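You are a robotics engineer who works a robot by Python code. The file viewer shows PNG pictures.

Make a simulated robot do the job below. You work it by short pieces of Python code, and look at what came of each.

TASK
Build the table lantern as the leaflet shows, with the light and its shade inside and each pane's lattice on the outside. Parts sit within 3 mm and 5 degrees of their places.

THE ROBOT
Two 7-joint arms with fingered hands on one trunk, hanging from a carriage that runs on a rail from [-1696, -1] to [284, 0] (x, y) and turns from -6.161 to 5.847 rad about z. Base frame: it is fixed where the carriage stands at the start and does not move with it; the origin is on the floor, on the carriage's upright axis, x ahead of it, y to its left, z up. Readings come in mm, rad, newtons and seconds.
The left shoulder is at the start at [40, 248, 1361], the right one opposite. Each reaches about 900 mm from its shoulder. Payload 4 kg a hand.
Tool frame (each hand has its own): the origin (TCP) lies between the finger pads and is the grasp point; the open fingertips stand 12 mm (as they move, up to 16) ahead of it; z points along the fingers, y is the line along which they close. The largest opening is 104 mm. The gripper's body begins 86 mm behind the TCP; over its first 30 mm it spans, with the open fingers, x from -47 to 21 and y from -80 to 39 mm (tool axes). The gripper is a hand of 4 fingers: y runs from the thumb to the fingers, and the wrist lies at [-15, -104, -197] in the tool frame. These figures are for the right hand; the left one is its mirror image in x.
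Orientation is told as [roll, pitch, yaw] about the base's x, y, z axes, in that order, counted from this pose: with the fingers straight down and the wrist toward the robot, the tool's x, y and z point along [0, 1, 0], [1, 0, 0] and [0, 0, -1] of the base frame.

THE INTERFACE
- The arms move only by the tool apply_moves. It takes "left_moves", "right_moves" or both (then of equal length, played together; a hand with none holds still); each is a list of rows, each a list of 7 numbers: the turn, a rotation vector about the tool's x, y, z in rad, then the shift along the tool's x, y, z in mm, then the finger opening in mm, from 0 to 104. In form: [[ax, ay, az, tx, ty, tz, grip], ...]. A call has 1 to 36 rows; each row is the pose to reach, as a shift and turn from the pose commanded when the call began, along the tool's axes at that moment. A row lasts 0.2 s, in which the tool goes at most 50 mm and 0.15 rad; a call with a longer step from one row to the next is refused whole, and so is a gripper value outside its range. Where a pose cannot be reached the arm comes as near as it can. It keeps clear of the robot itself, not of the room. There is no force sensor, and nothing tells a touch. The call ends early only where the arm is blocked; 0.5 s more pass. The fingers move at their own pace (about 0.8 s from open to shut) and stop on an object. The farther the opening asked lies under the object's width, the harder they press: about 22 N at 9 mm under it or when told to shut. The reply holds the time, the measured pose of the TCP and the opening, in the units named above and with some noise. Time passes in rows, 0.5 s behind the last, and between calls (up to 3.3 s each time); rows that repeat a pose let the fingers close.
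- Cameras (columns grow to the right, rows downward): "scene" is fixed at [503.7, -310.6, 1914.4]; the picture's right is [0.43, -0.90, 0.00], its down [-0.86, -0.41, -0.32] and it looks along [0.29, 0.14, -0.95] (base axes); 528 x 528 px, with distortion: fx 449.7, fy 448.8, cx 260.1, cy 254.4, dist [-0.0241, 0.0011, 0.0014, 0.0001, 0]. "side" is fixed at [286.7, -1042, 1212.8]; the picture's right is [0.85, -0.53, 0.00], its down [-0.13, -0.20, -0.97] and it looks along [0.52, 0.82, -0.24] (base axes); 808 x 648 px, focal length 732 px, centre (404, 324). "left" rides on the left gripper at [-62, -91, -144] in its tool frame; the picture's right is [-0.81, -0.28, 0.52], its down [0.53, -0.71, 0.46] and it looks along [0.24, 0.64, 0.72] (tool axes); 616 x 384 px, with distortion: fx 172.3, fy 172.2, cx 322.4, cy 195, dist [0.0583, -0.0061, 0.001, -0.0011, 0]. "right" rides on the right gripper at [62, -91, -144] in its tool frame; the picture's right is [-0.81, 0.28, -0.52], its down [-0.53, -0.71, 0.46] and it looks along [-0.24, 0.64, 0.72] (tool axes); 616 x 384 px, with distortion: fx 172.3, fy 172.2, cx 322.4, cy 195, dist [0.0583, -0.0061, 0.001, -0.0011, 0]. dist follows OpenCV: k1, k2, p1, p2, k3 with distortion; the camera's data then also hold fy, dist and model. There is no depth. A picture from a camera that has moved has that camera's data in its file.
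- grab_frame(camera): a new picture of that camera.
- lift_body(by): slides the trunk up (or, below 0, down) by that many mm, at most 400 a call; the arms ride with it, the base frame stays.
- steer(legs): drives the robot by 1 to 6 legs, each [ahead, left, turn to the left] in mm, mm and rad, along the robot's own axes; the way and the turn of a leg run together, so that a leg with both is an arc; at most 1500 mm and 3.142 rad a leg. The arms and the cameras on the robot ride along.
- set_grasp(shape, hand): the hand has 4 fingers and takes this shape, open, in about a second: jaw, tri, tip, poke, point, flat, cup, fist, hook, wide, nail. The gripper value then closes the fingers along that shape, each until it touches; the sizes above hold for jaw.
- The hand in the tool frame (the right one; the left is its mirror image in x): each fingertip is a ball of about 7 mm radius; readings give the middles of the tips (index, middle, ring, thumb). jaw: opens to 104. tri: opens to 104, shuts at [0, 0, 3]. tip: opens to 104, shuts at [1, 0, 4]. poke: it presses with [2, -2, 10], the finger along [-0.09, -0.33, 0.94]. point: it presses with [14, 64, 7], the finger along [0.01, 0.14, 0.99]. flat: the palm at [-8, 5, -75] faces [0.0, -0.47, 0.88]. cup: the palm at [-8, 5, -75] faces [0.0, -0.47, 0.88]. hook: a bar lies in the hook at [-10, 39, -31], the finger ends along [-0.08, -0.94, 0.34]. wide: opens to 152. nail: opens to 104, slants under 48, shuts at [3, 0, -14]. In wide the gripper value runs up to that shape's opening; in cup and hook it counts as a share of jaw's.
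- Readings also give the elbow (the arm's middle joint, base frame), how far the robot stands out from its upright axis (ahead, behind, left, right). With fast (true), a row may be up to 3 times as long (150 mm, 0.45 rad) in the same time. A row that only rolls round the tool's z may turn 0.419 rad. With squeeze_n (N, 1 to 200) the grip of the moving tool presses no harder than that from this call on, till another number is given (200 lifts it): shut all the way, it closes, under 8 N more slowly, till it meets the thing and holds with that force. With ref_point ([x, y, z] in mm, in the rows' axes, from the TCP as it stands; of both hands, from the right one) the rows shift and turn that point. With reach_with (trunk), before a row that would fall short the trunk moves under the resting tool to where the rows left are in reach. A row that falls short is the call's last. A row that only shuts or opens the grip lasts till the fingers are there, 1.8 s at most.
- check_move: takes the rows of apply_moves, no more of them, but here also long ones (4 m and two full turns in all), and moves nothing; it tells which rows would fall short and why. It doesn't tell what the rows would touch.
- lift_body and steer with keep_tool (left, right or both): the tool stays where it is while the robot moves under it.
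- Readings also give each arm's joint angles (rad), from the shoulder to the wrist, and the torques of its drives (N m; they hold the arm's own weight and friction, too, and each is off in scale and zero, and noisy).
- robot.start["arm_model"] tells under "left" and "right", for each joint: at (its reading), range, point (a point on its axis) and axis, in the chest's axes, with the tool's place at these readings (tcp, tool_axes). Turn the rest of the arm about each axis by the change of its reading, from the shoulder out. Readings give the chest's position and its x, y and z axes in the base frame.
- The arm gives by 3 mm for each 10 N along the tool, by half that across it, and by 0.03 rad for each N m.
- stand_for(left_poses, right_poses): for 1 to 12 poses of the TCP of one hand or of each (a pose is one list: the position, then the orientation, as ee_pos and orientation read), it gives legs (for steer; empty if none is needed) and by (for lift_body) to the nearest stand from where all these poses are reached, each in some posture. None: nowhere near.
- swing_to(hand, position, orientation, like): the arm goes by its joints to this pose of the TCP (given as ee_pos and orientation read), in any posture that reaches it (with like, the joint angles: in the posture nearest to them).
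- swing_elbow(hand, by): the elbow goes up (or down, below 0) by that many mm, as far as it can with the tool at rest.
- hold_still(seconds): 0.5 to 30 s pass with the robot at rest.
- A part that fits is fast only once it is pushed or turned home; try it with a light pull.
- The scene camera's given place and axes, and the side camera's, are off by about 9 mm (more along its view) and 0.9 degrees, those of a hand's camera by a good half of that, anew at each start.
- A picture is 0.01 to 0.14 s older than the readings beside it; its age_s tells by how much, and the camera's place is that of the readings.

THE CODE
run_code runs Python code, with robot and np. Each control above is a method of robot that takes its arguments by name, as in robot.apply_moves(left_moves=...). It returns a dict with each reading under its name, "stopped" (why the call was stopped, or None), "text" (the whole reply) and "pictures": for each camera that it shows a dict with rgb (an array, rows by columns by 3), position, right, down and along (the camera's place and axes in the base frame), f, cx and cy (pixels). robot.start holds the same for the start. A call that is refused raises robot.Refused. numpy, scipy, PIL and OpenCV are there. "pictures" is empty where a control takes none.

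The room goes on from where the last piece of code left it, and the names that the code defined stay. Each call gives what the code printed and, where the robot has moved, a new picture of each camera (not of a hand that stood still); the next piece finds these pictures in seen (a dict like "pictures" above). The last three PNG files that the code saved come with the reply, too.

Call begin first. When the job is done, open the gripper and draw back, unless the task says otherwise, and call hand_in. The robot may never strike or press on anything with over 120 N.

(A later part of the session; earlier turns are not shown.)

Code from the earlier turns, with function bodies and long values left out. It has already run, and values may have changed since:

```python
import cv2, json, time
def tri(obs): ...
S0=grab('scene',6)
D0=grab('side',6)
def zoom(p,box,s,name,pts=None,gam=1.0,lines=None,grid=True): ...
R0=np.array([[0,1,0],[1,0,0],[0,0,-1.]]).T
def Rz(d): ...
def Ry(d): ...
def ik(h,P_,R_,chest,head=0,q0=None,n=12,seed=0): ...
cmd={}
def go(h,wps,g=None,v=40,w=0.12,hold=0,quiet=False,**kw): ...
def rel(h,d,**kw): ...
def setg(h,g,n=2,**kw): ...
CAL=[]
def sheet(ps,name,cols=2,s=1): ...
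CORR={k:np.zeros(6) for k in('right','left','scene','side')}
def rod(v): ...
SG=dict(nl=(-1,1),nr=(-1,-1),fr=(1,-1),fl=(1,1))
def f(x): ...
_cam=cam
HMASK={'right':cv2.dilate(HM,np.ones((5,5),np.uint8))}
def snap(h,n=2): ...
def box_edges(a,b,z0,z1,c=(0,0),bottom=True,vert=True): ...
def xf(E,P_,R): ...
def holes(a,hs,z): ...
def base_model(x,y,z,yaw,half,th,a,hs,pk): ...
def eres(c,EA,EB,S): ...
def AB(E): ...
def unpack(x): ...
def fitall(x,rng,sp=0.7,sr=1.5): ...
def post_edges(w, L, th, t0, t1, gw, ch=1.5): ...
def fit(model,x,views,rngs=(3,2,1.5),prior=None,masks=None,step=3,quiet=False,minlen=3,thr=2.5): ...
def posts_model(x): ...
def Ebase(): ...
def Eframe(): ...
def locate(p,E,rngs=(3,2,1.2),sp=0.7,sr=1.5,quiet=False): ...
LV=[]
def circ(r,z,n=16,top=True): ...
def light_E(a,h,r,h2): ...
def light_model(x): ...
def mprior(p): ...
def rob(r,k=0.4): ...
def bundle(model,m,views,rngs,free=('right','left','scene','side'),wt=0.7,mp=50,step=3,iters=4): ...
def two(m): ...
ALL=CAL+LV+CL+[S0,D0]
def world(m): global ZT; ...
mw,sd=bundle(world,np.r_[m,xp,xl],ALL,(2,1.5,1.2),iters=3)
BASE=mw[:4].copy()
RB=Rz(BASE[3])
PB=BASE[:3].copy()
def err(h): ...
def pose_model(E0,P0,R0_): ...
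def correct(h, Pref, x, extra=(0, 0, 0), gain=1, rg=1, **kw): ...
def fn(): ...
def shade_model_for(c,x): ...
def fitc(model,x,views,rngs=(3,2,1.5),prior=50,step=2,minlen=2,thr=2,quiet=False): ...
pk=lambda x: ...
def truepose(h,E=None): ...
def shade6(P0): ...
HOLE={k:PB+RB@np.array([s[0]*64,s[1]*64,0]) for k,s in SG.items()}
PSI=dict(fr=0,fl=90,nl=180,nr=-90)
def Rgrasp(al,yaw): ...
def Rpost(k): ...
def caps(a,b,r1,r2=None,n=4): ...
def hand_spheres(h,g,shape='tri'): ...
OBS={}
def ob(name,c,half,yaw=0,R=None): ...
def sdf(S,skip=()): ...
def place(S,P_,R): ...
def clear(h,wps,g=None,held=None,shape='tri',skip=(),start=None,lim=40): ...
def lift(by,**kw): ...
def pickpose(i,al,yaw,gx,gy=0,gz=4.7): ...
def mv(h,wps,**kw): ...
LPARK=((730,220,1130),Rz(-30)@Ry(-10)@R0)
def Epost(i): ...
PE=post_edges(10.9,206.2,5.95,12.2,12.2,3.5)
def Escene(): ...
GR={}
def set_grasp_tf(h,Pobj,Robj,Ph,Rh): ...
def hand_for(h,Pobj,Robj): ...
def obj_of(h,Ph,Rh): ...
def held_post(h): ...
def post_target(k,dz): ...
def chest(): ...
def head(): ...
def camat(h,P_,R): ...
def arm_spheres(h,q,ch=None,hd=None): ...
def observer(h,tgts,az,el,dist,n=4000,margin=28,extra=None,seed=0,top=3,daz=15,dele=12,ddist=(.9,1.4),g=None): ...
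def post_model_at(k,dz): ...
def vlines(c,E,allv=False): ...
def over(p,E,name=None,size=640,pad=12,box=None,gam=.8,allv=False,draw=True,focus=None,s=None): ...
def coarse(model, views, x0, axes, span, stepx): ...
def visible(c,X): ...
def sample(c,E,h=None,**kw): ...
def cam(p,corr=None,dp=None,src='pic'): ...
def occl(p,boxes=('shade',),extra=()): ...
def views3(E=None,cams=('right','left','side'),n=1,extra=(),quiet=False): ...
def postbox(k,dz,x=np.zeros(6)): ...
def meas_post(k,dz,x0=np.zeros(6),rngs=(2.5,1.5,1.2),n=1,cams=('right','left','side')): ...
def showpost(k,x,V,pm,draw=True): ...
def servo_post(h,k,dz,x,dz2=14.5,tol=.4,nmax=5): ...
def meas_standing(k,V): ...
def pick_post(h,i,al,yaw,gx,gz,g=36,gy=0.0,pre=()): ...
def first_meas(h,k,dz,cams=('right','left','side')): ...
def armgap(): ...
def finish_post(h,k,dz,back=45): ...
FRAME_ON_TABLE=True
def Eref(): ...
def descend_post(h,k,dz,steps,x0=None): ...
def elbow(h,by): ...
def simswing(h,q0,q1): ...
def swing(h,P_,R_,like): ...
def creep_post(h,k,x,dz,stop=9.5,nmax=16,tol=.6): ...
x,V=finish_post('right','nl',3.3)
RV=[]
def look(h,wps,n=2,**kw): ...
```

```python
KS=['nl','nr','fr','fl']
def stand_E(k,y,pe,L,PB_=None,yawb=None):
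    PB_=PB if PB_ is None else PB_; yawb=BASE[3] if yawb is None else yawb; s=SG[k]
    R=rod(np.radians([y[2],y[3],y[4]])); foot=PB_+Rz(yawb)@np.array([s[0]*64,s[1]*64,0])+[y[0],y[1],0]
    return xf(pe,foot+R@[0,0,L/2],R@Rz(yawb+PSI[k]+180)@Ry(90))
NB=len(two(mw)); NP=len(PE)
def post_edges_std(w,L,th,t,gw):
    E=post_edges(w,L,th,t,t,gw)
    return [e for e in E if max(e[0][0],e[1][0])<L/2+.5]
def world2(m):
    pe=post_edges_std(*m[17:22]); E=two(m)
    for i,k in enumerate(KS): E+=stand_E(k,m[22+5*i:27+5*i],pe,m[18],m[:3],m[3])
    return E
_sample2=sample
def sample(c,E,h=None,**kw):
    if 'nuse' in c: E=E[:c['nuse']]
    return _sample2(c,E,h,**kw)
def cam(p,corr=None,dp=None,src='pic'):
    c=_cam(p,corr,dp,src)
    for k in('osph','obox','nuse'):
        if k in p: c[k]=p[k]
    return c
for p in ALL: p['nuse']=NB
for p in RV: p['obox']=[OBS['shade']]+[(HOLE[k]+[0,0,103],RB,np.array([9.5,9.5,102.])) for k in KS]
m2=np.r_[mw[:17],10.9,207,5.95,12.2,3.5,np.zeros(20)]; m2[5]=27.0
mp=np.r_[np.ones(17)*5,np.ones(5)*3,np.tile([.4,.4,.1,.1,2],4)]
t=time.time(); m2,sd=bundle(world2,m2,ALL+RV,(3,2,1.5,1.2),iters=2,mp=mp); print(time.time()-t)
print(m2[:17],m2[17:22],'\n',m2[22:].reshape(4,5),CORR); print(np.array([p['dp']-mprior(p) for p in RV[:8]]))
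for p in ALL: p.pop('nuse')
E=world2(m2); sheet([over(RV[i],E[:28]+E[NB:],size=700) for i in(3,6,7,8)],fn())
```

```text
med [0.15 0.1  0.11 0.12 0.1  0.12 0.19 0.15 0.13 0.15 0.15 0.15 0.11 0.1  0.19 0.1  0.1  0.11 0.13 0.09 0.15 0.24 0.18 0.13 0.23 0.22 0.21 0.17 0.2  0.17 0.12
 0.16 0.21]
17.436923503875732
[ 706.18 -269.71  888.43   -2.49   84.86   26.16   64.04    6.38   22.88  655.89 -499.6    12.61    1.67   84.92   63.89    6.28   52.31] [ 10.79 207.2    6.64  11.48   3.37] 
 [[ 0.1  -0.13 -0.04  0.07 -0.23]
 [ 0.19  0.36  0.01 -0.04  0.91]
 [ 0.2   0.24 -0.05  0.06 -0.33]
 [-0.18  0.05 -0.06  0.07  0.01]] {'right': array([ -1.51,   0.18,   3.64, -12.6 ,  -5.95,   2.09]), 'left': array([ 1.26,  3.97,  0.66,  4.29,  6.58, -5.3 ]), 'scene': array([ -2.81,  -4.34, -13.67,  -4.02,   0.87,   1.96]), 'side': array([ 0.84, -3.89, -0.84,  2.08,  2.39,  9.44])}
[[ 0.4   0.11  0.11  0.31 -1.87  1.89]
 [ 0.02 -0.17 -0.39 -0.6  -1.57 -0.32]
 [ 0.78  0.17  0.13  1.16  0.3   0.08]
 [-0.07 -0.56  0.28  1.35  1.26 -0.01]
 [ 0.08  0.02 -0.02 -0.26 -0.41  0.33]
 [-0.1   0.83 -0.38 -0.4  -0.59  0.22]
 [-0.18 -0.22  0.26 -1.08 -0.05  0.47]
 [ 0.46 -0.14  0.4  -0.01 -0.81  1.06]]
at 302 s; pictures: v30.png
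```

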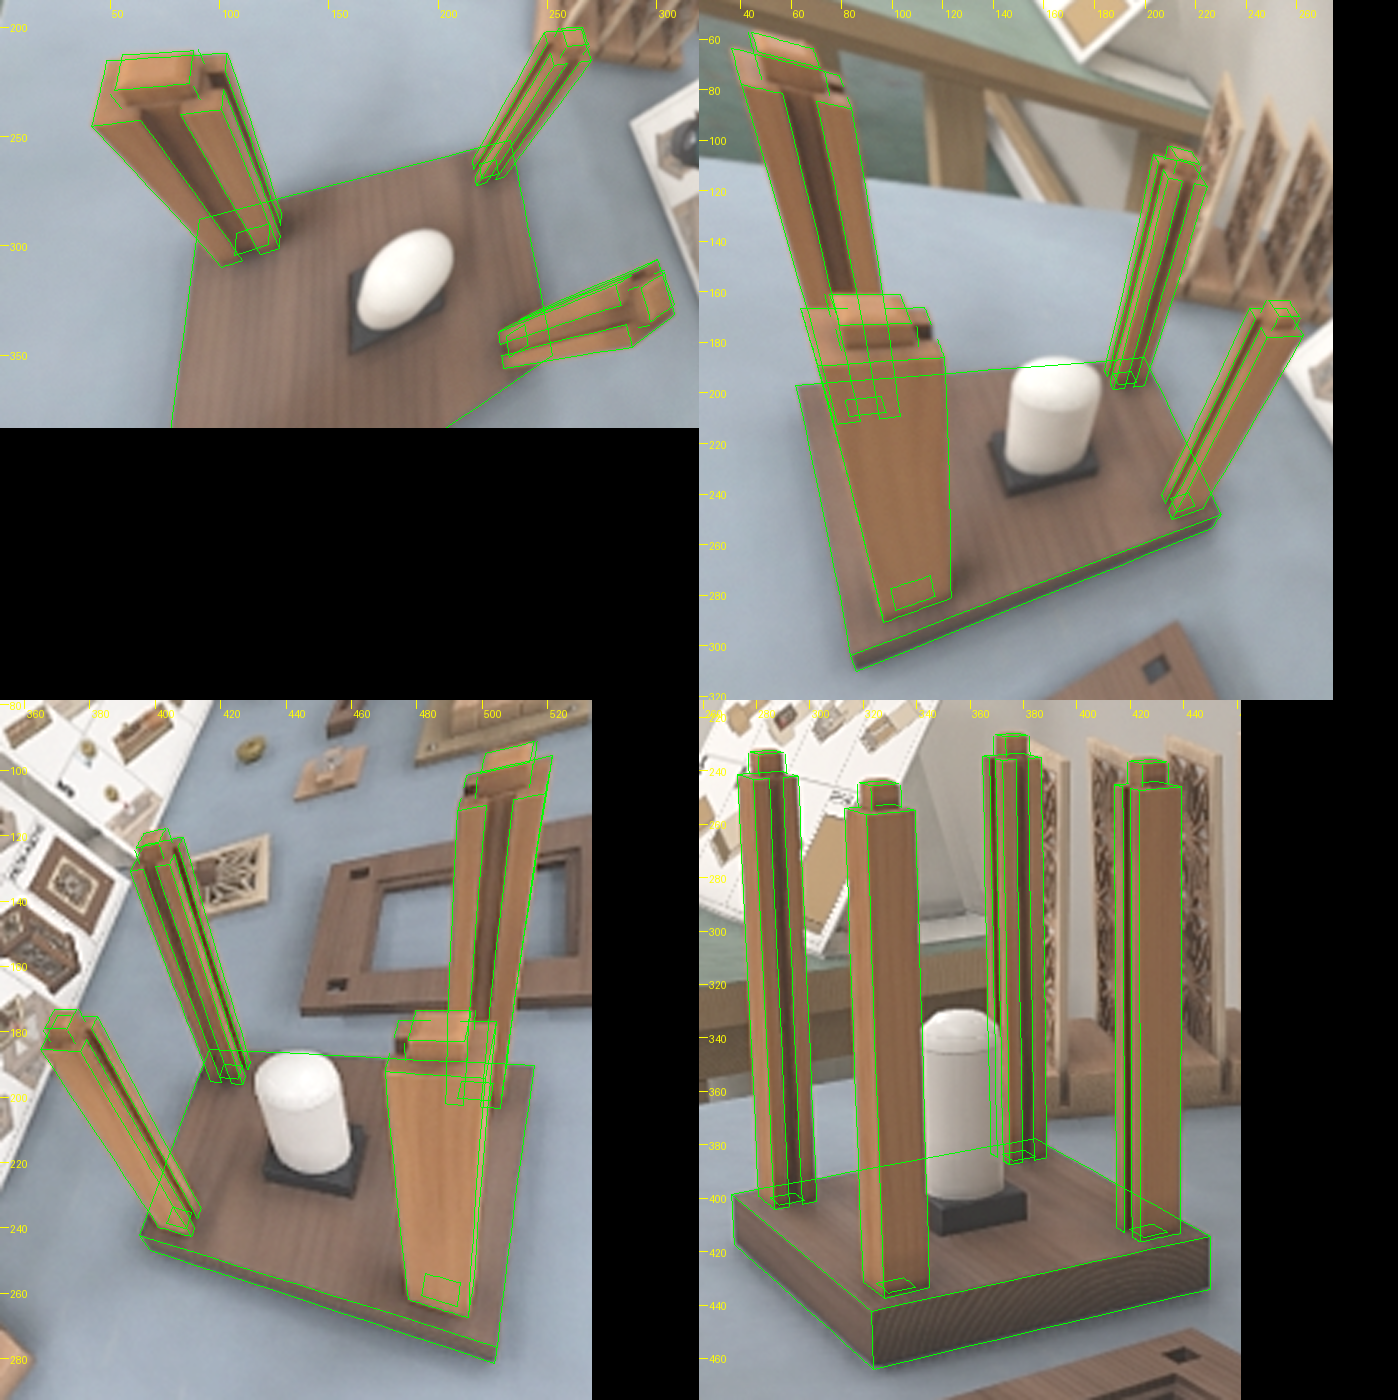

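```python
BASE=m2[:4].copy(); BD=m2[4:9].copy(); PB=BASE[:3].copy(); RB=Rz(BASE[3]); ZT=BASE[2]-26.8
FR=np.r_[m2[9:11],m2[2]-m2[5]+m2[11],m2[12]]; FD=np.r_[m2[13],12.6,m2[14:17]]
HOLE={k:PB+RB@np.array([s[0]*64,s[1]*64,0]) for k,s in SG.items()}; LP=m2[18]
PSTD=post_edges_std(10.8,LP,6.0,12.0,3.4); PY={k:m2[22+5*i:27+5*i].copy() for i,k in enumerate(KS)}
def Eposts(): return sum([stand_E(k,PY[k],PSTD,LP) for k in KS],[])
def Eref(): return Ebase()[:12]+Eposts()+(Eframe() if FRAME_ON_TABLE else [])
for k in KS: ob('P_'+k,HOLE[k]+[0,0,109.5],(11,11,109.5),BASE[3])
cS,cD=cam(S0),cam(D0)
TR=[((238,177.5),(395.5,236.5)),((252,165.5),(421.5,235.5)),((268,150.5),(452,234.5)),((285,135.7),(482,232.5))]
TL=[((201.5,145.5),(382.5,229)),((216,134),(406.5,228.5)),((232.5,119.5),(435,227.8)),((249,106),(463,226.5))]
xq=[]
for a,b in zip(TR,TL):
    A,ra=tri([(cS,a[0]),(cD,a[1])]); B,rb=tri([(cS,b[0]),(cD,b[1])]); print(A,B,np.linalg.norm(A-B),ra,rb)
    xq+=[*(A+B)[:2]/2,np.degrees(np.arctan2(-(B-A)[0],(B-A)[1])),0]
def pane_E(hw,ht,H,bottom=False):
    # local: x normal (lattice on -x), y along the width, z up, origin at the middle of the top edge
    return box_edges(ht,hw,-H,0,bottom=bottom)
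def panes_model(x):
    E=[]
    for i in range(4): E+=xf(pane_E(x[17],x[18],180),np.array([x[4*i],x[4*i+1],x[16]]),Rz(x[4*i+2])@Ry(x[4*i+3]))
    return E
xq=np.r_[xq,1074,57,3]; print(xq)
PVW=[RV[0],RV[1],RV[3],RV[4],RV[5],D0,S0,CAL[2],LV[1]]
sheet([over(p,panes_model(xq),size=600) for p in PVW[:6]],fn(),cols=3)
```

```text
[ 880.7   -84.04 1073.2 ] [ 917.31   19.22 1072.59] 109.55938133238206 [array([-0.12,  0.09]), array([ 0.19, -0.05])] [array([ 0.36, -0.28]), array([-0.56,  0.14])]
[ 918.85  -98.16 1073.21] [ 955.95    4.61 1072.12] 109.27167754564704 [array([ 0.1 , -0.08]), array([-0.17,  0.05])] [array([ 0.37, -0.29]), array([-0.57,  0.16])]
[ 966.15 -113.05 1072.71] [1004.19  -10.66 1071.43] 109.23387728263016 [array([ 0.23, -0.16]), array([-0.36,  0.12])] [array([ 0.36, -0.27]), array([-0.54,  0.17])]
[1012.88 -130.51 1074.45] [1050.75  -28.01 1072.03] 109.29833065492073 [array([-0.03,  0.02]), array([ 0.05, -0.02])] [array([ 0.43, -0.32]), array([-0.64,  0.22])]
[ 899.01  -32.41  -19.52    0.    937.4   -46.77  -19.85    0.    985.17  -61.86  -20.38    0.   1031.82  -79.26  -20.28    0.   1074.     57.      3.  ]
at 302 s; pictures: v31.png
```

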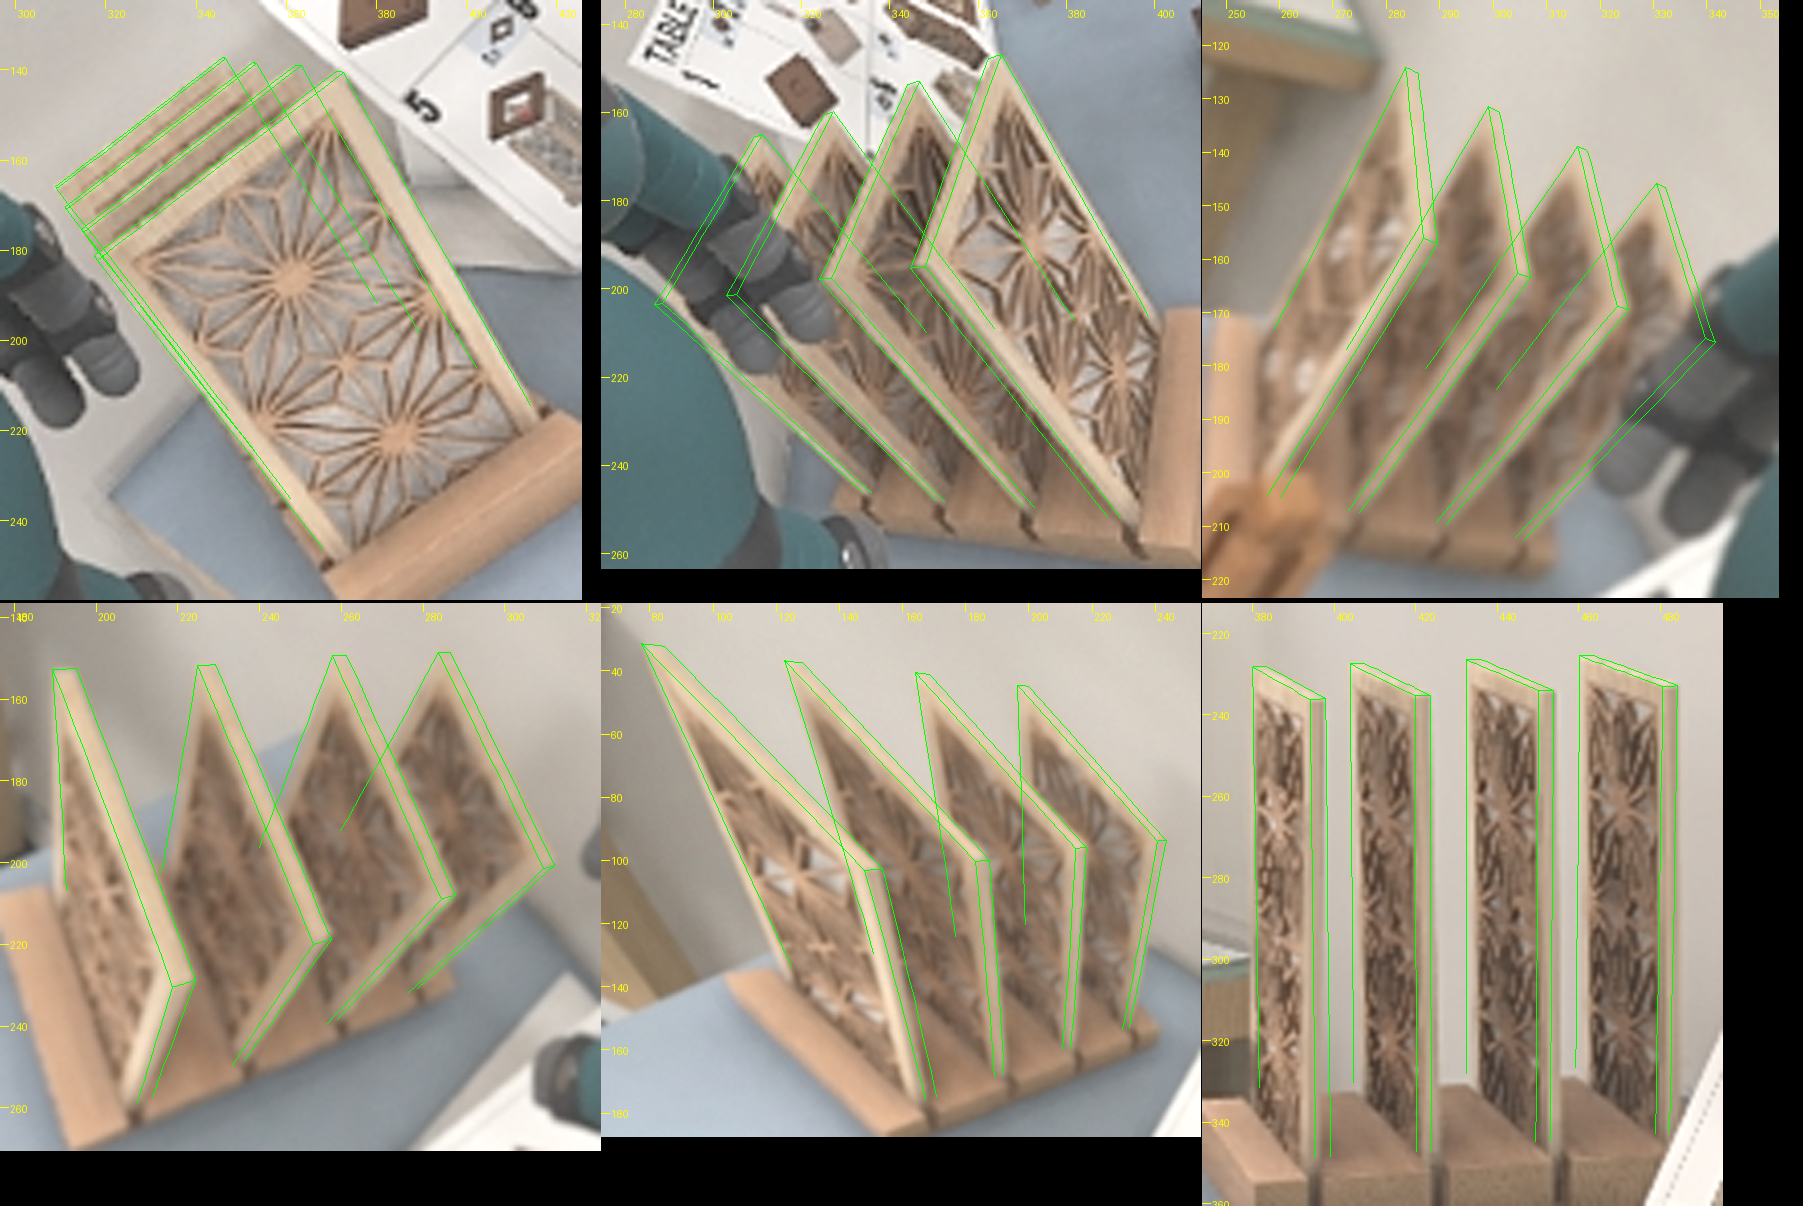

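```python
xq[[3,7,11,15]]=[.9,-.8,-.8,-.8]
def pbox(x,i): return (np.array([x[4*i],x[4*i+1],x[16]])+Rz(x[4*i+2])@Ry(x[4*i+3])@[0,0,-104],Rz(x[4*i+2])@Ry(x[4*i+3]),np.array([1.2,x[17]-2,102.]))
W=[]
for p in PVW:
    q=dict(p); q.setdefault('osph',np.array([[0,0,0,1.]])); q['obox']=list(p.get('obox',[]))+[pbox(xq,i) for i in range(4)]
    if 'osph' not in p and p['h'] in HMASK: q['mask']=HMASK[p['h']]
    W.append(q)
xq=fit(panes_model,xq,W,rngs=(2,1.5,1.2,1),step=2.5); print(xq[:16].reshape(4,4),xq[16:])
sheet([over(p,panes_model(xq),size=600) for p in PVW[:6]],fn(),cols=3)
zoom(LV[0],(70,0,300,150),5,fn(),gam=.8)
```

```text
fit [ 898.51  -32.21  -18.99    1.37  937.49  -46.31  -19.35   -1.02  984.63  -62.5   -19.33   -1.29 1031.69  -78.96  -19.32   -1.3  1073.35   55.89    3.02] sd [0.04 0.05 0.03 0.02 0.05 0.07 0.05 0.03 0.08 0.07 0.06 0.04 0.1  0.08 0.08 0.05 0.03 0.04 0.02] n [229, 274, 128, 245, 403, 356, 216, 270, 342] med 0.22
[[ 898.51  -32.21  -18.99    1.37]
 [ 937.49  -46.31  -19.35   -1.02]
 [ 984.63  -62.5   -19.33   -1.29]
 [1031.69  -78.96  -19.32   -1.3 ]] [1073.35   55.89    3.02]
at 302 s; pictures: v32.png, v33.png
```

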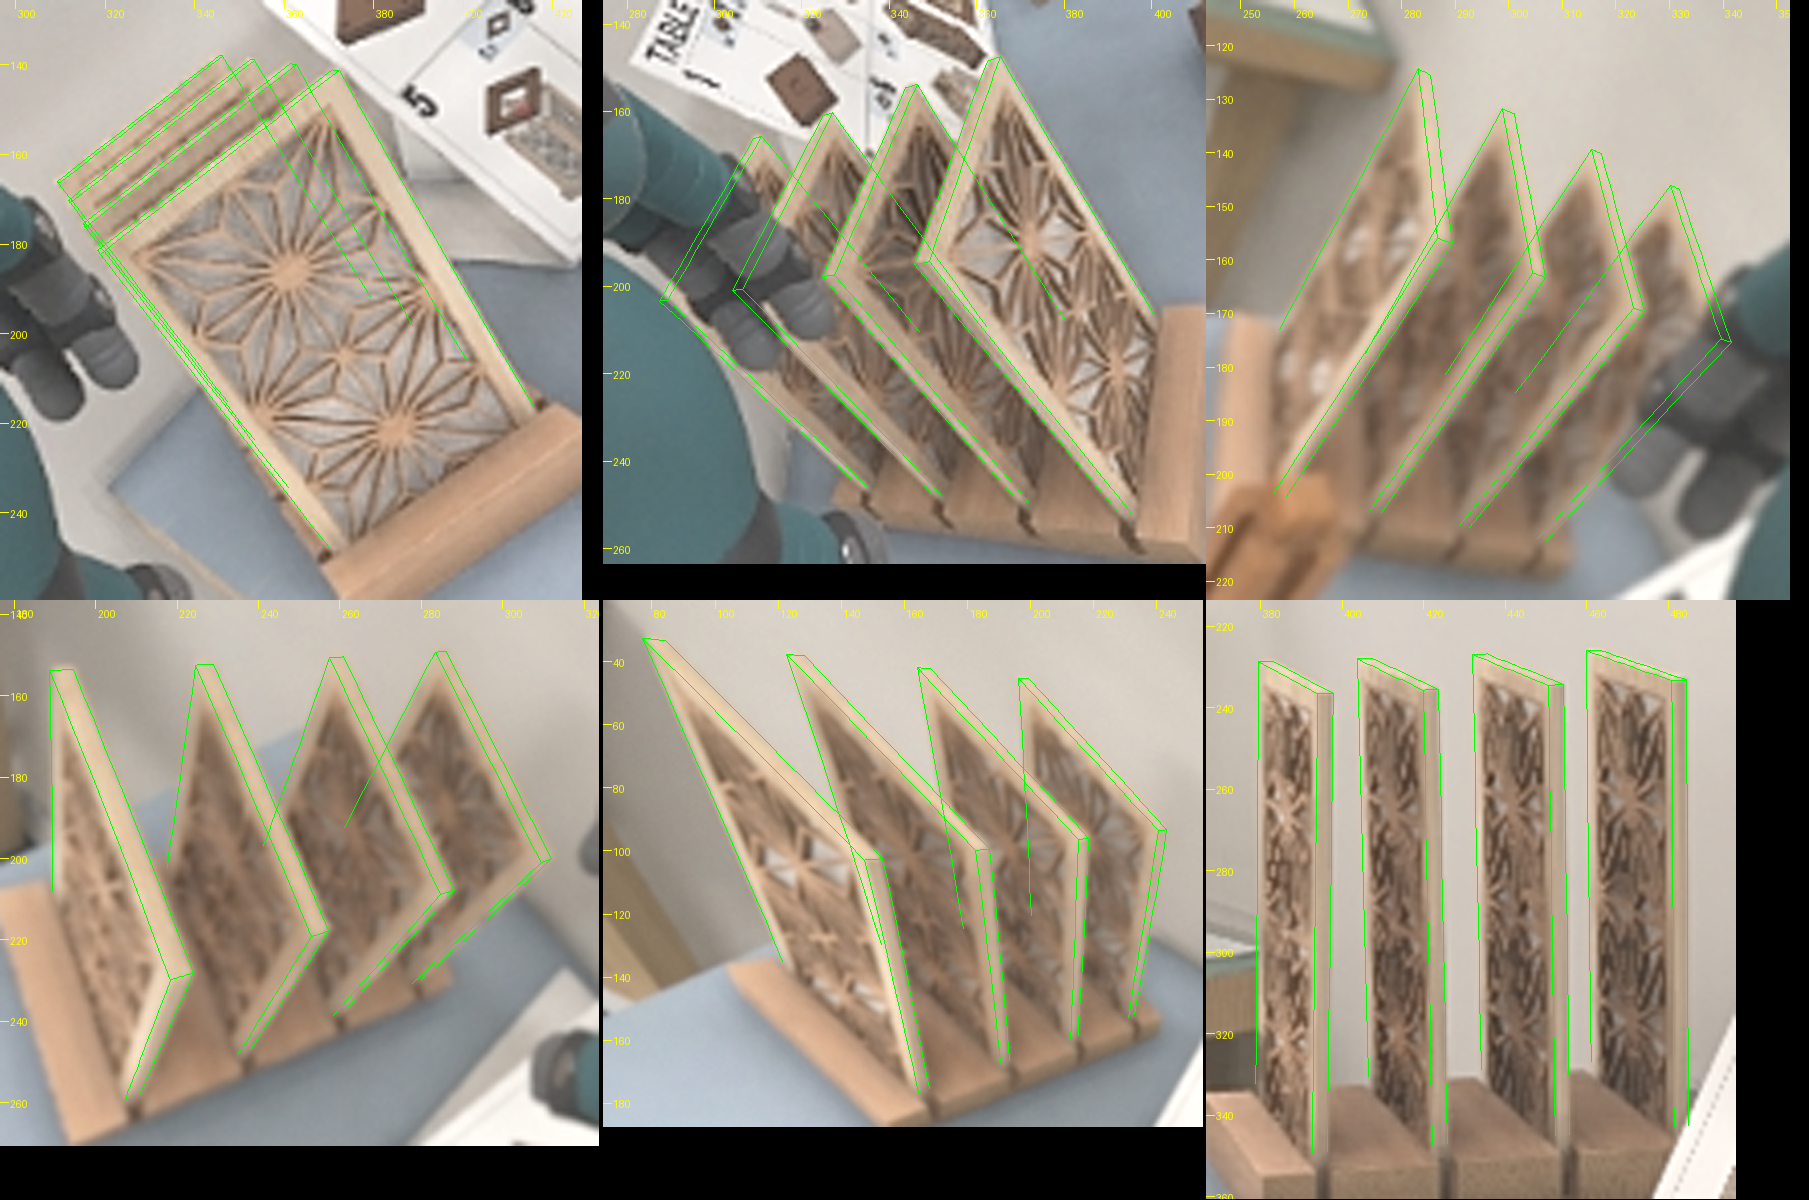

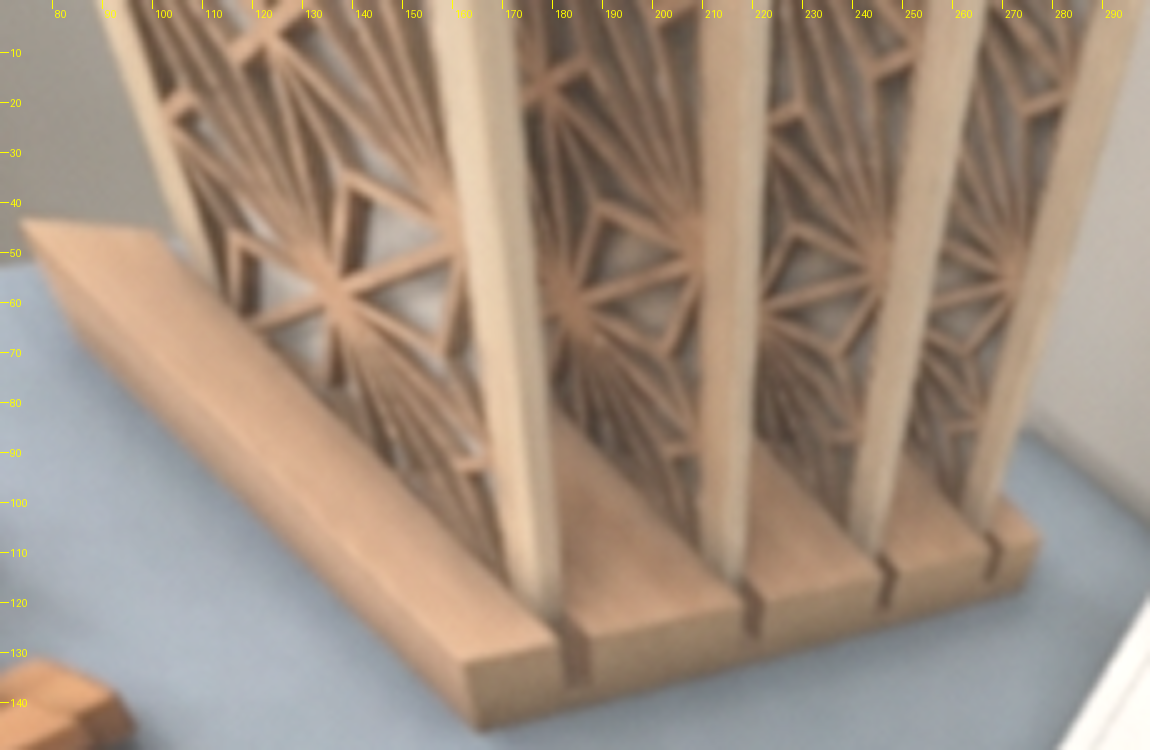

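```python
PYAW=dict(n=0,r=90,f=180,l=-90)
def slot(s): Rs_=Rz(BASE[3]+PYAW[s]); return PB+Rs_@[-64,0,0],Rs_
def marg(h,poses,ch,hd,n=4):
    o=ik(h,*poses[0],ch,hd,n=n); best=(-1,None)
    for m,q,e in o[:2]:
        for P_,R_ in poses[1:]:
            o2=ik(h,P_,R_,ch,hd,q0=q,n=1)
            if not o2: m=-1; break
            m=min(m,o2[0][0]); q=o2[0][1]
        if m>best[0]: best=(m,q)
    return round(best[0],2)
t=time.time()
for h,hds in(('right',(-15,0,15,30)),('left',(0,-15,-30))):
  for hd in hds:
    for z0 in(1450,1560):
        ch=np.array([260,0,z0]); out={}
        for s in PYAW:
            P_,Rs_=slot(s); out[s]=marg(h,[(P_+[0,0,z],Rs_@R0) for z in(410,300,195)],ch,hd,n=3)
        for i in(0,3): out[i]=marg(h,[(np.r_[xq[4*i:4*i+2],z],Rz(-19.3)@R0) for z in(1063,1300)],ch,hd,n=3)
        print(h,hd,z0,{k:float(v) for k,v in out.items()})
print(time.time()-t)
```

```text
right -15 1450 {'n': 0.0, 'r': 0.62, 'f': -1.0, 'l': -1.0, 0: 0.22, 3: -1.0}
right -15 1560 {'n': -1.0, 'r': 0.75, 'f': -1.0, 'l': -1.0, 0: -1.0, 3: -1.0}
right 0 1450 {'n': -1.0, 'r': 0.62, 'f': 0.04, 'l': -1.0, 0: 0.51, 3: -1.0}
right 0 1560 {'n': -1.0, 'r': 0.68, 'f': 0.17, 'l': 0.05, 0: 0.51, 3: -1.0}
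right 15 1450 {'n': -1.0, 'r': 0.49, 'f': 0.08, 'l': -1.0, 0: 0.42, 3: 0.55}
right 15 1560 {'n': -1.0, 'r': 0.5, 'f': 0.15, 'l': -1.0, 0: 0.45, 3: 0.59}
right 30 1450 {'n': -1.0, 'r': 0.19, 'f': 0.23, 'l': -1.0, 0: 0.3, 3: 0.48}
right 30 1560 {'n': -1.0, 'r': 0.27, 'f': 0.26, 'l': -1.0, 0: 0.39, 3: 0.59}
left 0 1450 {'n': -1.0, 'r': -1.0, 'f': -1.0, 'l': 0.24, 0: 0.61, 3: -1.0}
left 0 1560 {'n': -1.0, 'r': -1.0, 'f': -1.0, 'l': 0.2, 0: 0.5, 3: -1.0}
left -15 1450 {'n': -1.0, 'r': -1.0, 'f': -1.0, 'l': -1.0, 0: 0.67, 3: 0.58}
left -15 1560 {'n': -1.0, 'r': -1.0, 'f': -1.0, 'l': 0.16, 0: 0.75, 3: -1.0}
left -30 1450 {'n': -1.0, 'r': -1.0, 'f': -1.0, 'l': -1.0, 0: 0.55, 3: 0.73}
left -30 1560 {'n': 0.01, 'r': -1.0, 'f': -1.0, 'l': 0.13, 0: 0.56, 3: 0.82}
21.957329750061035
at 302 s; pictures: none, as the robot has not moved
```

```python
t=time.time()
for s,hs in(('n',('right','left')),('l',('left','right')),('f',('right',)),('r',('right',))):
  P_,Rs_=slot(s)
  for h in hs:
    out=[]
    for x0 in(60,160,260):
      for hd in((-20,0,20,40) if h=='right' else (0,-15,-30)):
        for z0 in(1500,1620):
            m=marg(h,[(P_+[0,0,z],Rs_@R0) for z in(410,300,195)],np.array([x0,0,z0]),hd,n=2)
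            out.append((float(m),x0,hd,z0))
    print(s,h,sorted(out)[::-1][:8])
print(time.time()-t)
```

```text
n right [(0.66, 60, 0, 1620), (0.62, 60, -20, 1620), (0.38, 60, 20, 1620), (0.3, 60, 20, 1500), (0.21, 60, 40, 1620), (0.13, 60, 40, 1500), (0.07, 160, 20, 1620), (-1.0, 260, 40, 1620)]
n left [(0.45, 60, -30, 1620), (-1.0, 260, 0, 1620), (-1.0, 260, 0, 1500), (-1.0, 260, -15, 1620), (-1.0, 260, -15, 1500), (-1.0, 260, -30, 1620), (-1.0, 260, -30, 1500), (-1.0, 160, 0, 1620)]
l left [(0.48, 60, -30, 1500), (0.4, 160, -15, 1620), (0.39, 160, -15, 1500), (0.32, 160, -30, 1620), (0.24, 260, -15, 1620), (0.23, 260, 0, 1620), (0.23, 260, -30, 1620), (0.16, 260, 0, 1500)]
l right [(0.19, 160, 0, 1620), (0.19, 160, 0, 1500), (0.18, 60, 20, 1620), (0.17, 60, 0, 1500), (0.16, 60, 40, 1620), (0.15, 60, 40, 1500), (0.11, 160, 20, 1620), (0.09, 60, 20, 1500)]
f right [(0.54, 260, 40, 1620), (0.4, 260, 40, 1500), (0.37, 160, 40, 1620), (0.35, 160, 40, 1500), (0.23, 260, 20, 1620), (0.23, 260, 0, 1620), (0.18, 160, 20, 1500), (0.13, 260, 20, 1500)]
r right [(0.84, 160, 20, 1620), (0.79, 160, 0, 1620), (0.78, 260, -20, 1620), (0.74, 160, 20, 1500), (0.73, 260, 0, 1620), (0.67, 260, -20, 1500), (0.66, 260, 0, 1500), (0.66, 60, 40, 1620)]
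39.904603481292725
at 302 s; pictures: none, as the robot has not moved
```

```python
OBS.pop('rack')
PANES={i:xq[4*i:4*i+4].copy() for i in range(4)}; ZP=xq[16]; PW,PT,PH=55.9,3.0,205.5
def pane_pose(i): a=PANES[i]; return np.array([a[0],a[1],ZP]),Rz(a[2])@Ry(a[3])
for i in range(4): P_,R_=pane_pose(i); ob(f'W_{i}',P_+R_@[0,0,-PH/2],(3,56,PH/2),R=R_)
def Erack(): return sum([xf(pane_E(PW,PT,180),*pane_pose(i)) for i in PANES],[])
mv('left',[((730,100,1170),cmd['left'][1]),((740,230,1100),LPARK[1])])
lift(110)
def pane_grasp(i,dx=0,depth=11):
    a=PANES[i]; Rr=Rz(-19.3); return np.array([a[0],a[1],ZP-depth])+Rr@[dx,0,0],Rr@R0
Pg,Rg=pane_grasp(0,-3)
w=[((830,-150,1220),Rz(0)@R0),(Pg+[0,0,70],Rg),(Pg+[0,0,30],Rg)]
clear('right',w+[(Pg,Rg)],g=24)
r=mv('right',w,g=24,hold=2); print(r['right_fingertips']); armgap()
def shrink(p):
    p['obox']=[(c,R,np.maximum(hf-1.8,.5)) for c,R,hf in p['obox']]; return p
p=shrink(occl(snap('right',2))); T=locate(p,Erack()); print(T[0]-Pg)
over(p,Erack(),fn(),size=900)
```

```text
left at [ 740.  230. 1100.] err [-3.5 -0.6 -3. ] [-0.35 -0.16 -0.18] open 43.8 q [ 1.62  1.27 -2.16  2.16  0.49 -0.45  1.02]
left err after lift [-3.5 -1.2 -2.5]
right err after lift [-1.4 -0.2  0.6]
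chest [260.7, -0.6, 1555.2] None
clear: [(('hand', 'W_1'), (5.2, [896.0, -31.0, 1062.0])), (('hand', 'W_0'), (6.1, [896.0, -31.0, 1072.0]))]
right at [ 895.68  -31.22 1092.35] err [0.52 1.82 1.65] [-0.13 -0.02 -0.18] open 22.8 q [ 0.95  0.16 -1.35  1.11  0.32 -1.25  1.44]
[[8.2, 19.3, 4.6], [-9.2, 18.9, 3.9], [-25.0, -6.9, -55.0], [0.5, -20.0, 3.4]]
arm gap 133.0 arms to things [(433, 'wall'), (180, 'P_nl')]
true-cmd [-0.37  0.92  0.05] [-3.01  0.18 -2.14] meas-cmd [-0.02  1.76  1.15] n 176 med 0.34
[-0.37  0.92 30.05]
at 310 s; pictures: scene, right, left, side, v34.png
```

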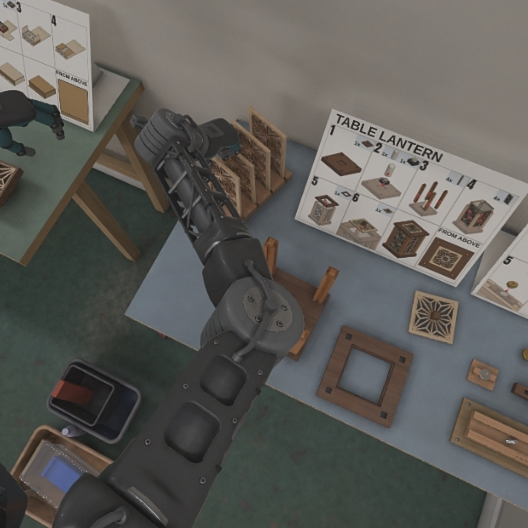

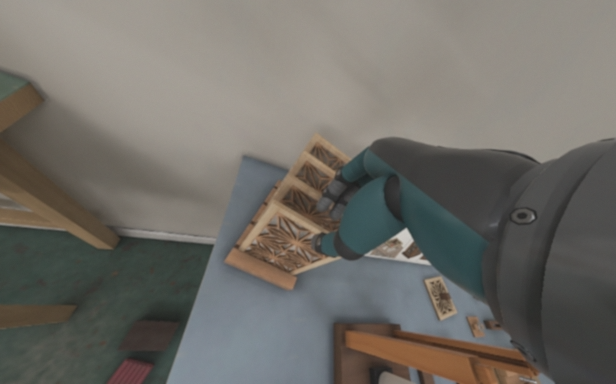

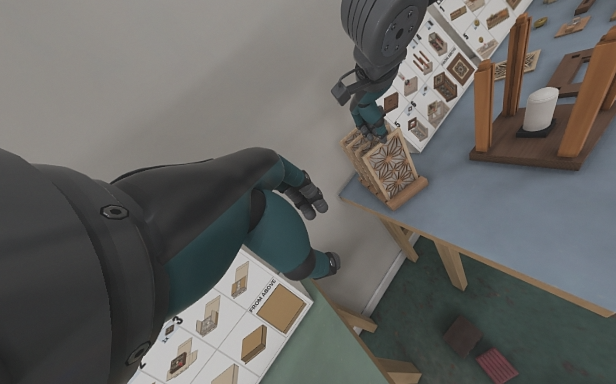

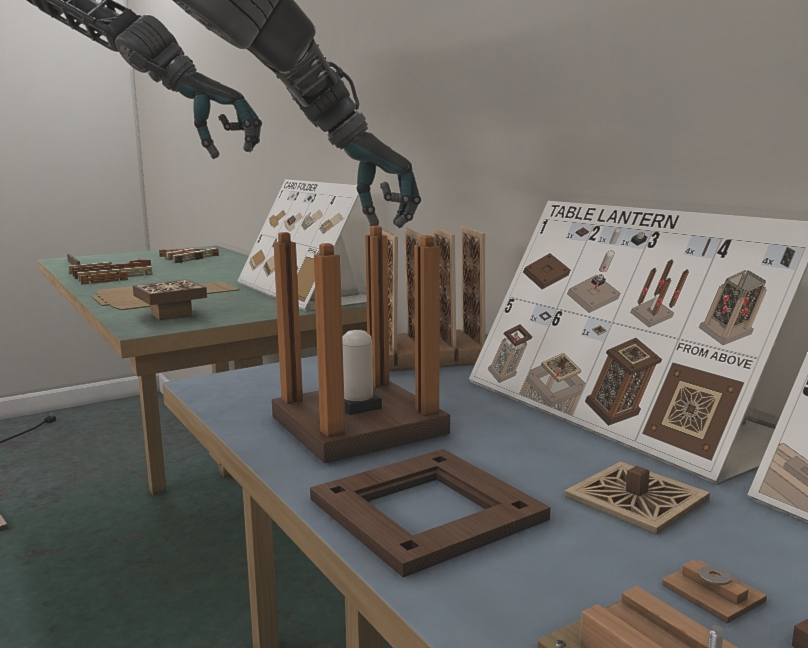

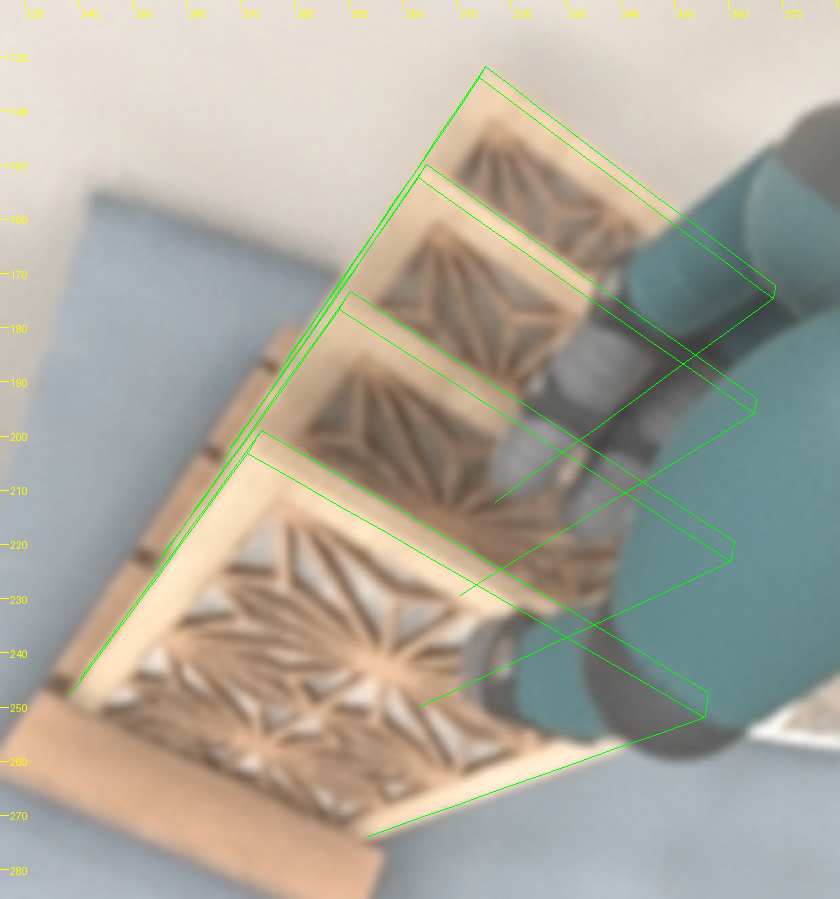

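```python
Pg,Rg=pane_grasp(0,-3,5)
e=T[0]-cmd['right'][0]
go('right',[(Pg-e,Rg)],v=6,hold=2)
p=shrink(occl(snap('right',1))); T=locate(p,Erack()); print(T[0]-Pg)
r=setg('right',0,n=5,squeeze_n=15); print(r['right_fingertips'])
d0=snap('side',1)
r=rel('right',[0,0,12],v=3); r=rel('right',[0,0,28],v=6,hold=2); print(r['right_fingertips'])
d=snap('side',1); sheet([zoom(q,(340,150,450,380),4,None) for q in(d0,d)],fn())
```

```text
right at [ 896.05  -32.14 1068.3 ] err [-1.75  0.34  0.9 ] [-0.13 -0.02 -0.18] open 22.8 q [ 0.94  0.14 -1.39  1.04  0.32 -1.19  1.46]
true-cmd [-1.45  0.6   0.42] [-2.35  0.18 -2.37] meas-cmd [-1.27  1.06  1.02] n 205 med 0.28
[-1.08 -0.31  0.36]
right at [ 896.05  -32.14 1068.3 ] err [-1.75  0.24  1.1 ] [-0.24  0.02 -0.18] open 1.5 q [ 0.94  0.14 -1.39  1.04  0.32 -1.19  1.46]
[[9.4, 6.0, 3.0], [-8.2, 6.7, 3.5], [-25.0, -6.8, -61.0], [-0.4, -9.2, 2.6]]
right at [ 896.05  -32.14 1080.3 ] err [-0.25 -0.16  2.2 ] [-0.13 -0.02 -0.07] open 2.1 q [ 0.95  0.15 -1.38  1.08  0.33 -1.22  1.46]
right at [ 896.05  -32.14 1108.3 ] err [-0.25  0.14  1.7 ] [-0.13 -0.02 -0.18] open 0.5 q [ 0.97  0.18 -1.35  1.16  0.34 -1.28  1.44]
[[9.4, 6.0, 3.0], [-6.8, 3.6, 2.5], [-24.3, -3.7, -66.5], [0.5, -10.7, 2.9]]
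at 316 s; pictures: scene, right, side, v35.png
```

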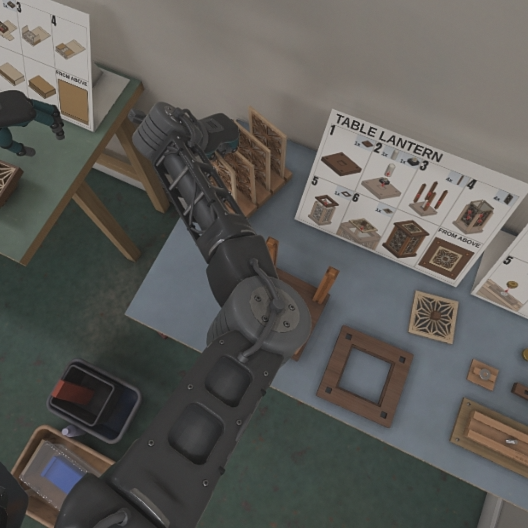

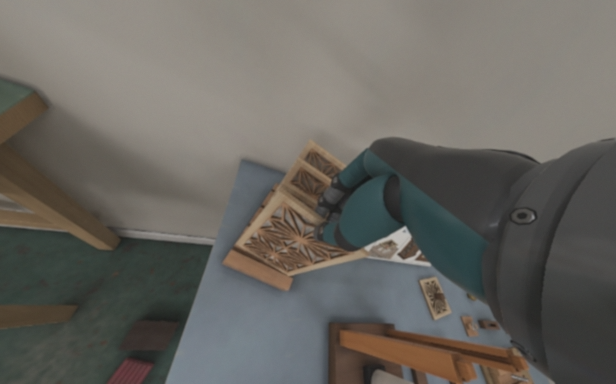

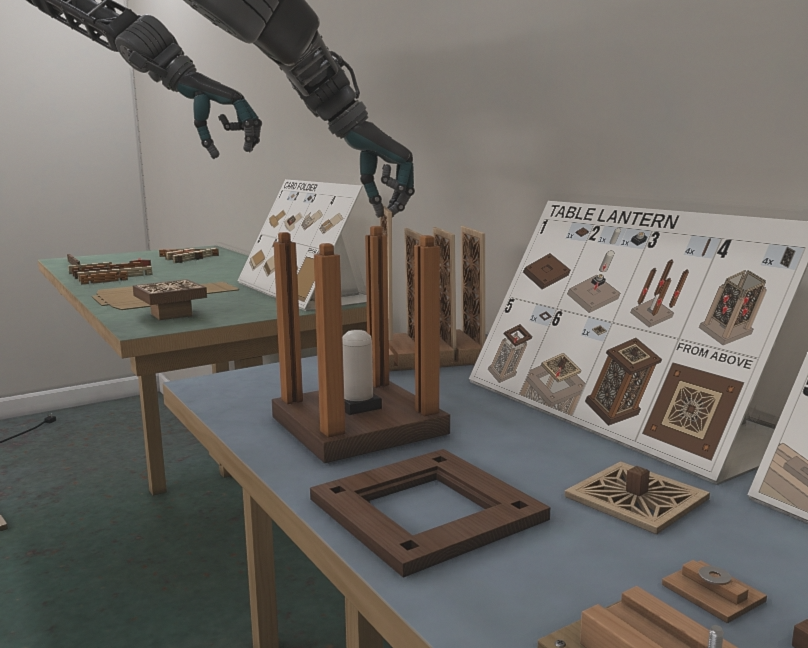

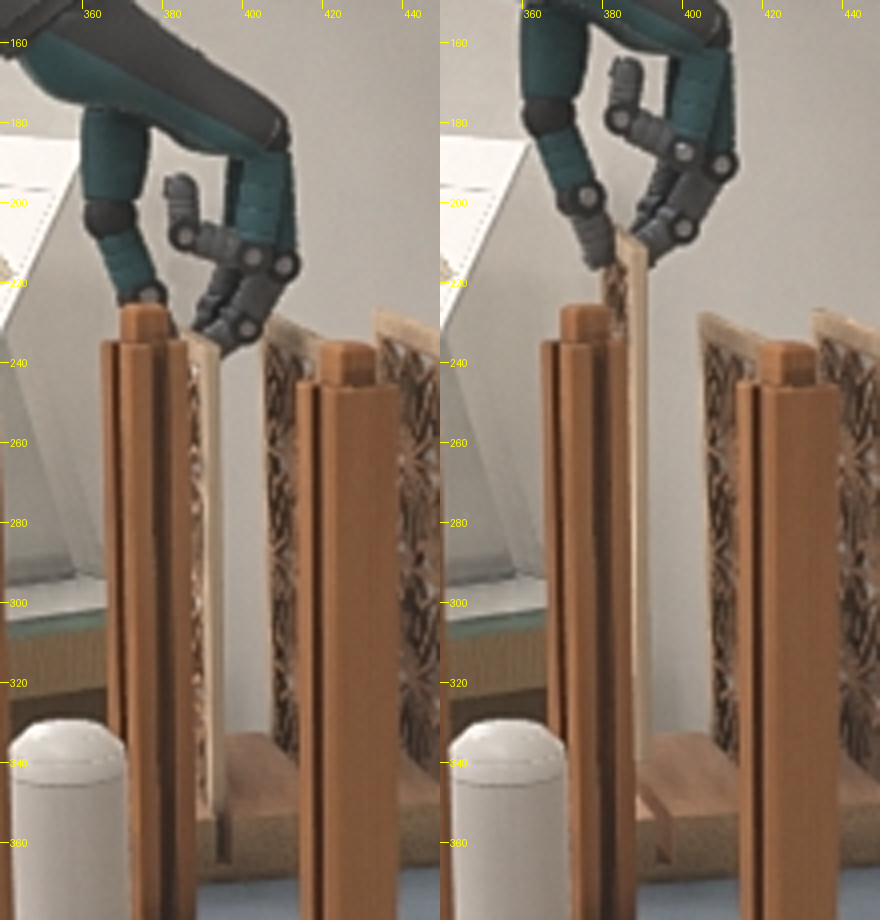

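```python
def held_pane(h):
    t,G=GR[h]; S=[np.r_[0,y,z,6.] for y in np.linspace(-52,52,9) for z in np.linspace(-PH+4,-4,12)]; return place(np.array(S),t,G)
ZS=PB[2]+LP
def pane_target(s,dz): P_,Rs_=slot(s); return np.r_[P_[:2],ZS+dz+PH],Rs_
P0=np.array([*(Pg[:2]+Rz(-19.3)[:2,:2]@[-2,0]),ZP]); set_grasp_tf('right',P0,Rz(-19.3),*T)
PANES.pop(0); OBS.pop('W_0')
Pt,Rt=hand_for('right',*pane_target('r',30))
w=[(cmd['right'][0]+[-15,5,20],cmd['right'][1]),((860,-40,1345),cmd['right'][1]),((800,-200,1350),Rz(40)@R0),(Pt+[0,0,20],Rt),(Pt,Rt)]
clear('right',w,held=held_pane('right'))
mv('right',w[:2],v=20); mv('right',w[2:],v=20,w=.07,hold=3); armgap()
hp=place(held_pane('right'),*cmd['right'])
top=lambda k:HOLE[k]+[0,0,LP]
low=np.r_[hp,hp-[0,0,120,0],hp-[0,0,230,0]]
for d in(60,120,180,240): low=np.r_[low,place(hand_spheres('right',30),cmd['right'][0]-[0,0,d],cmd['right'][1])]
O=observer('left',[(top('nr')+top('fr'))/2,top('nr'),top('fr'),top('nl'),top('nr')+[0,0,100],top('nr')-[0,0,100]],-25,15,270,extra=low,daz=20,dele=12,n=12000,margin=35,top=4)
```

```text
clear: [(('held', 'P_fr'), (16.2, [704.0, -333.0, 1327.0])), (('held', 'P_nr'), (16.2, [704.0, -333.0, 1327.0])), (('held', 'rackfoot'), (23.0, [891.0, -30.0, 1115.0])), (('held', 'P_fl'), (39.1, [777.0, -231.0, 1349.0]))]
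right at [ 860.  -40. 1345.] err [-0.4 -0.8  0.5] [-0.13 -0.02 -0.18] open 0.9 q [ 1.2   0.32 -1.16  1.63  0.56 -1.77  1.36]
right at [ 704.1 -332.6 1326.5] err [-1.2  2.1  1. ] [ 0.03  0.13 -0.11] open 1.4 q [ 0.83  1.35 -0.83  1.86  2.01 -1.32 -1.13]
arm gap 377.0 arms to things [(433, 'wall'), (345, 'wall')]
obs [ 686.37 -177.42 1160.35] [ 34.53 -28.18 -38.78] clear 43 D 251 az -33 el 22 marg 0.33
obs [ 668.65 -176.38 1157.26] [ 38.75 -22.92 -37.08] clear 41 D 255 az -29 el 22 marg 0.26
obs [ 681.38 -166.1  1157.36] [ 30.39 -30.16 -37.09] clear 46 D 262 az -36 el 22 marg 0.38
obs [ 678.96 -181.35 1163.57] [ 44.85 -25.53 -44.09] clear 44 D 250 az -31 el 19 marg 0.28
at 326 s; pictures: scene, right, side
```

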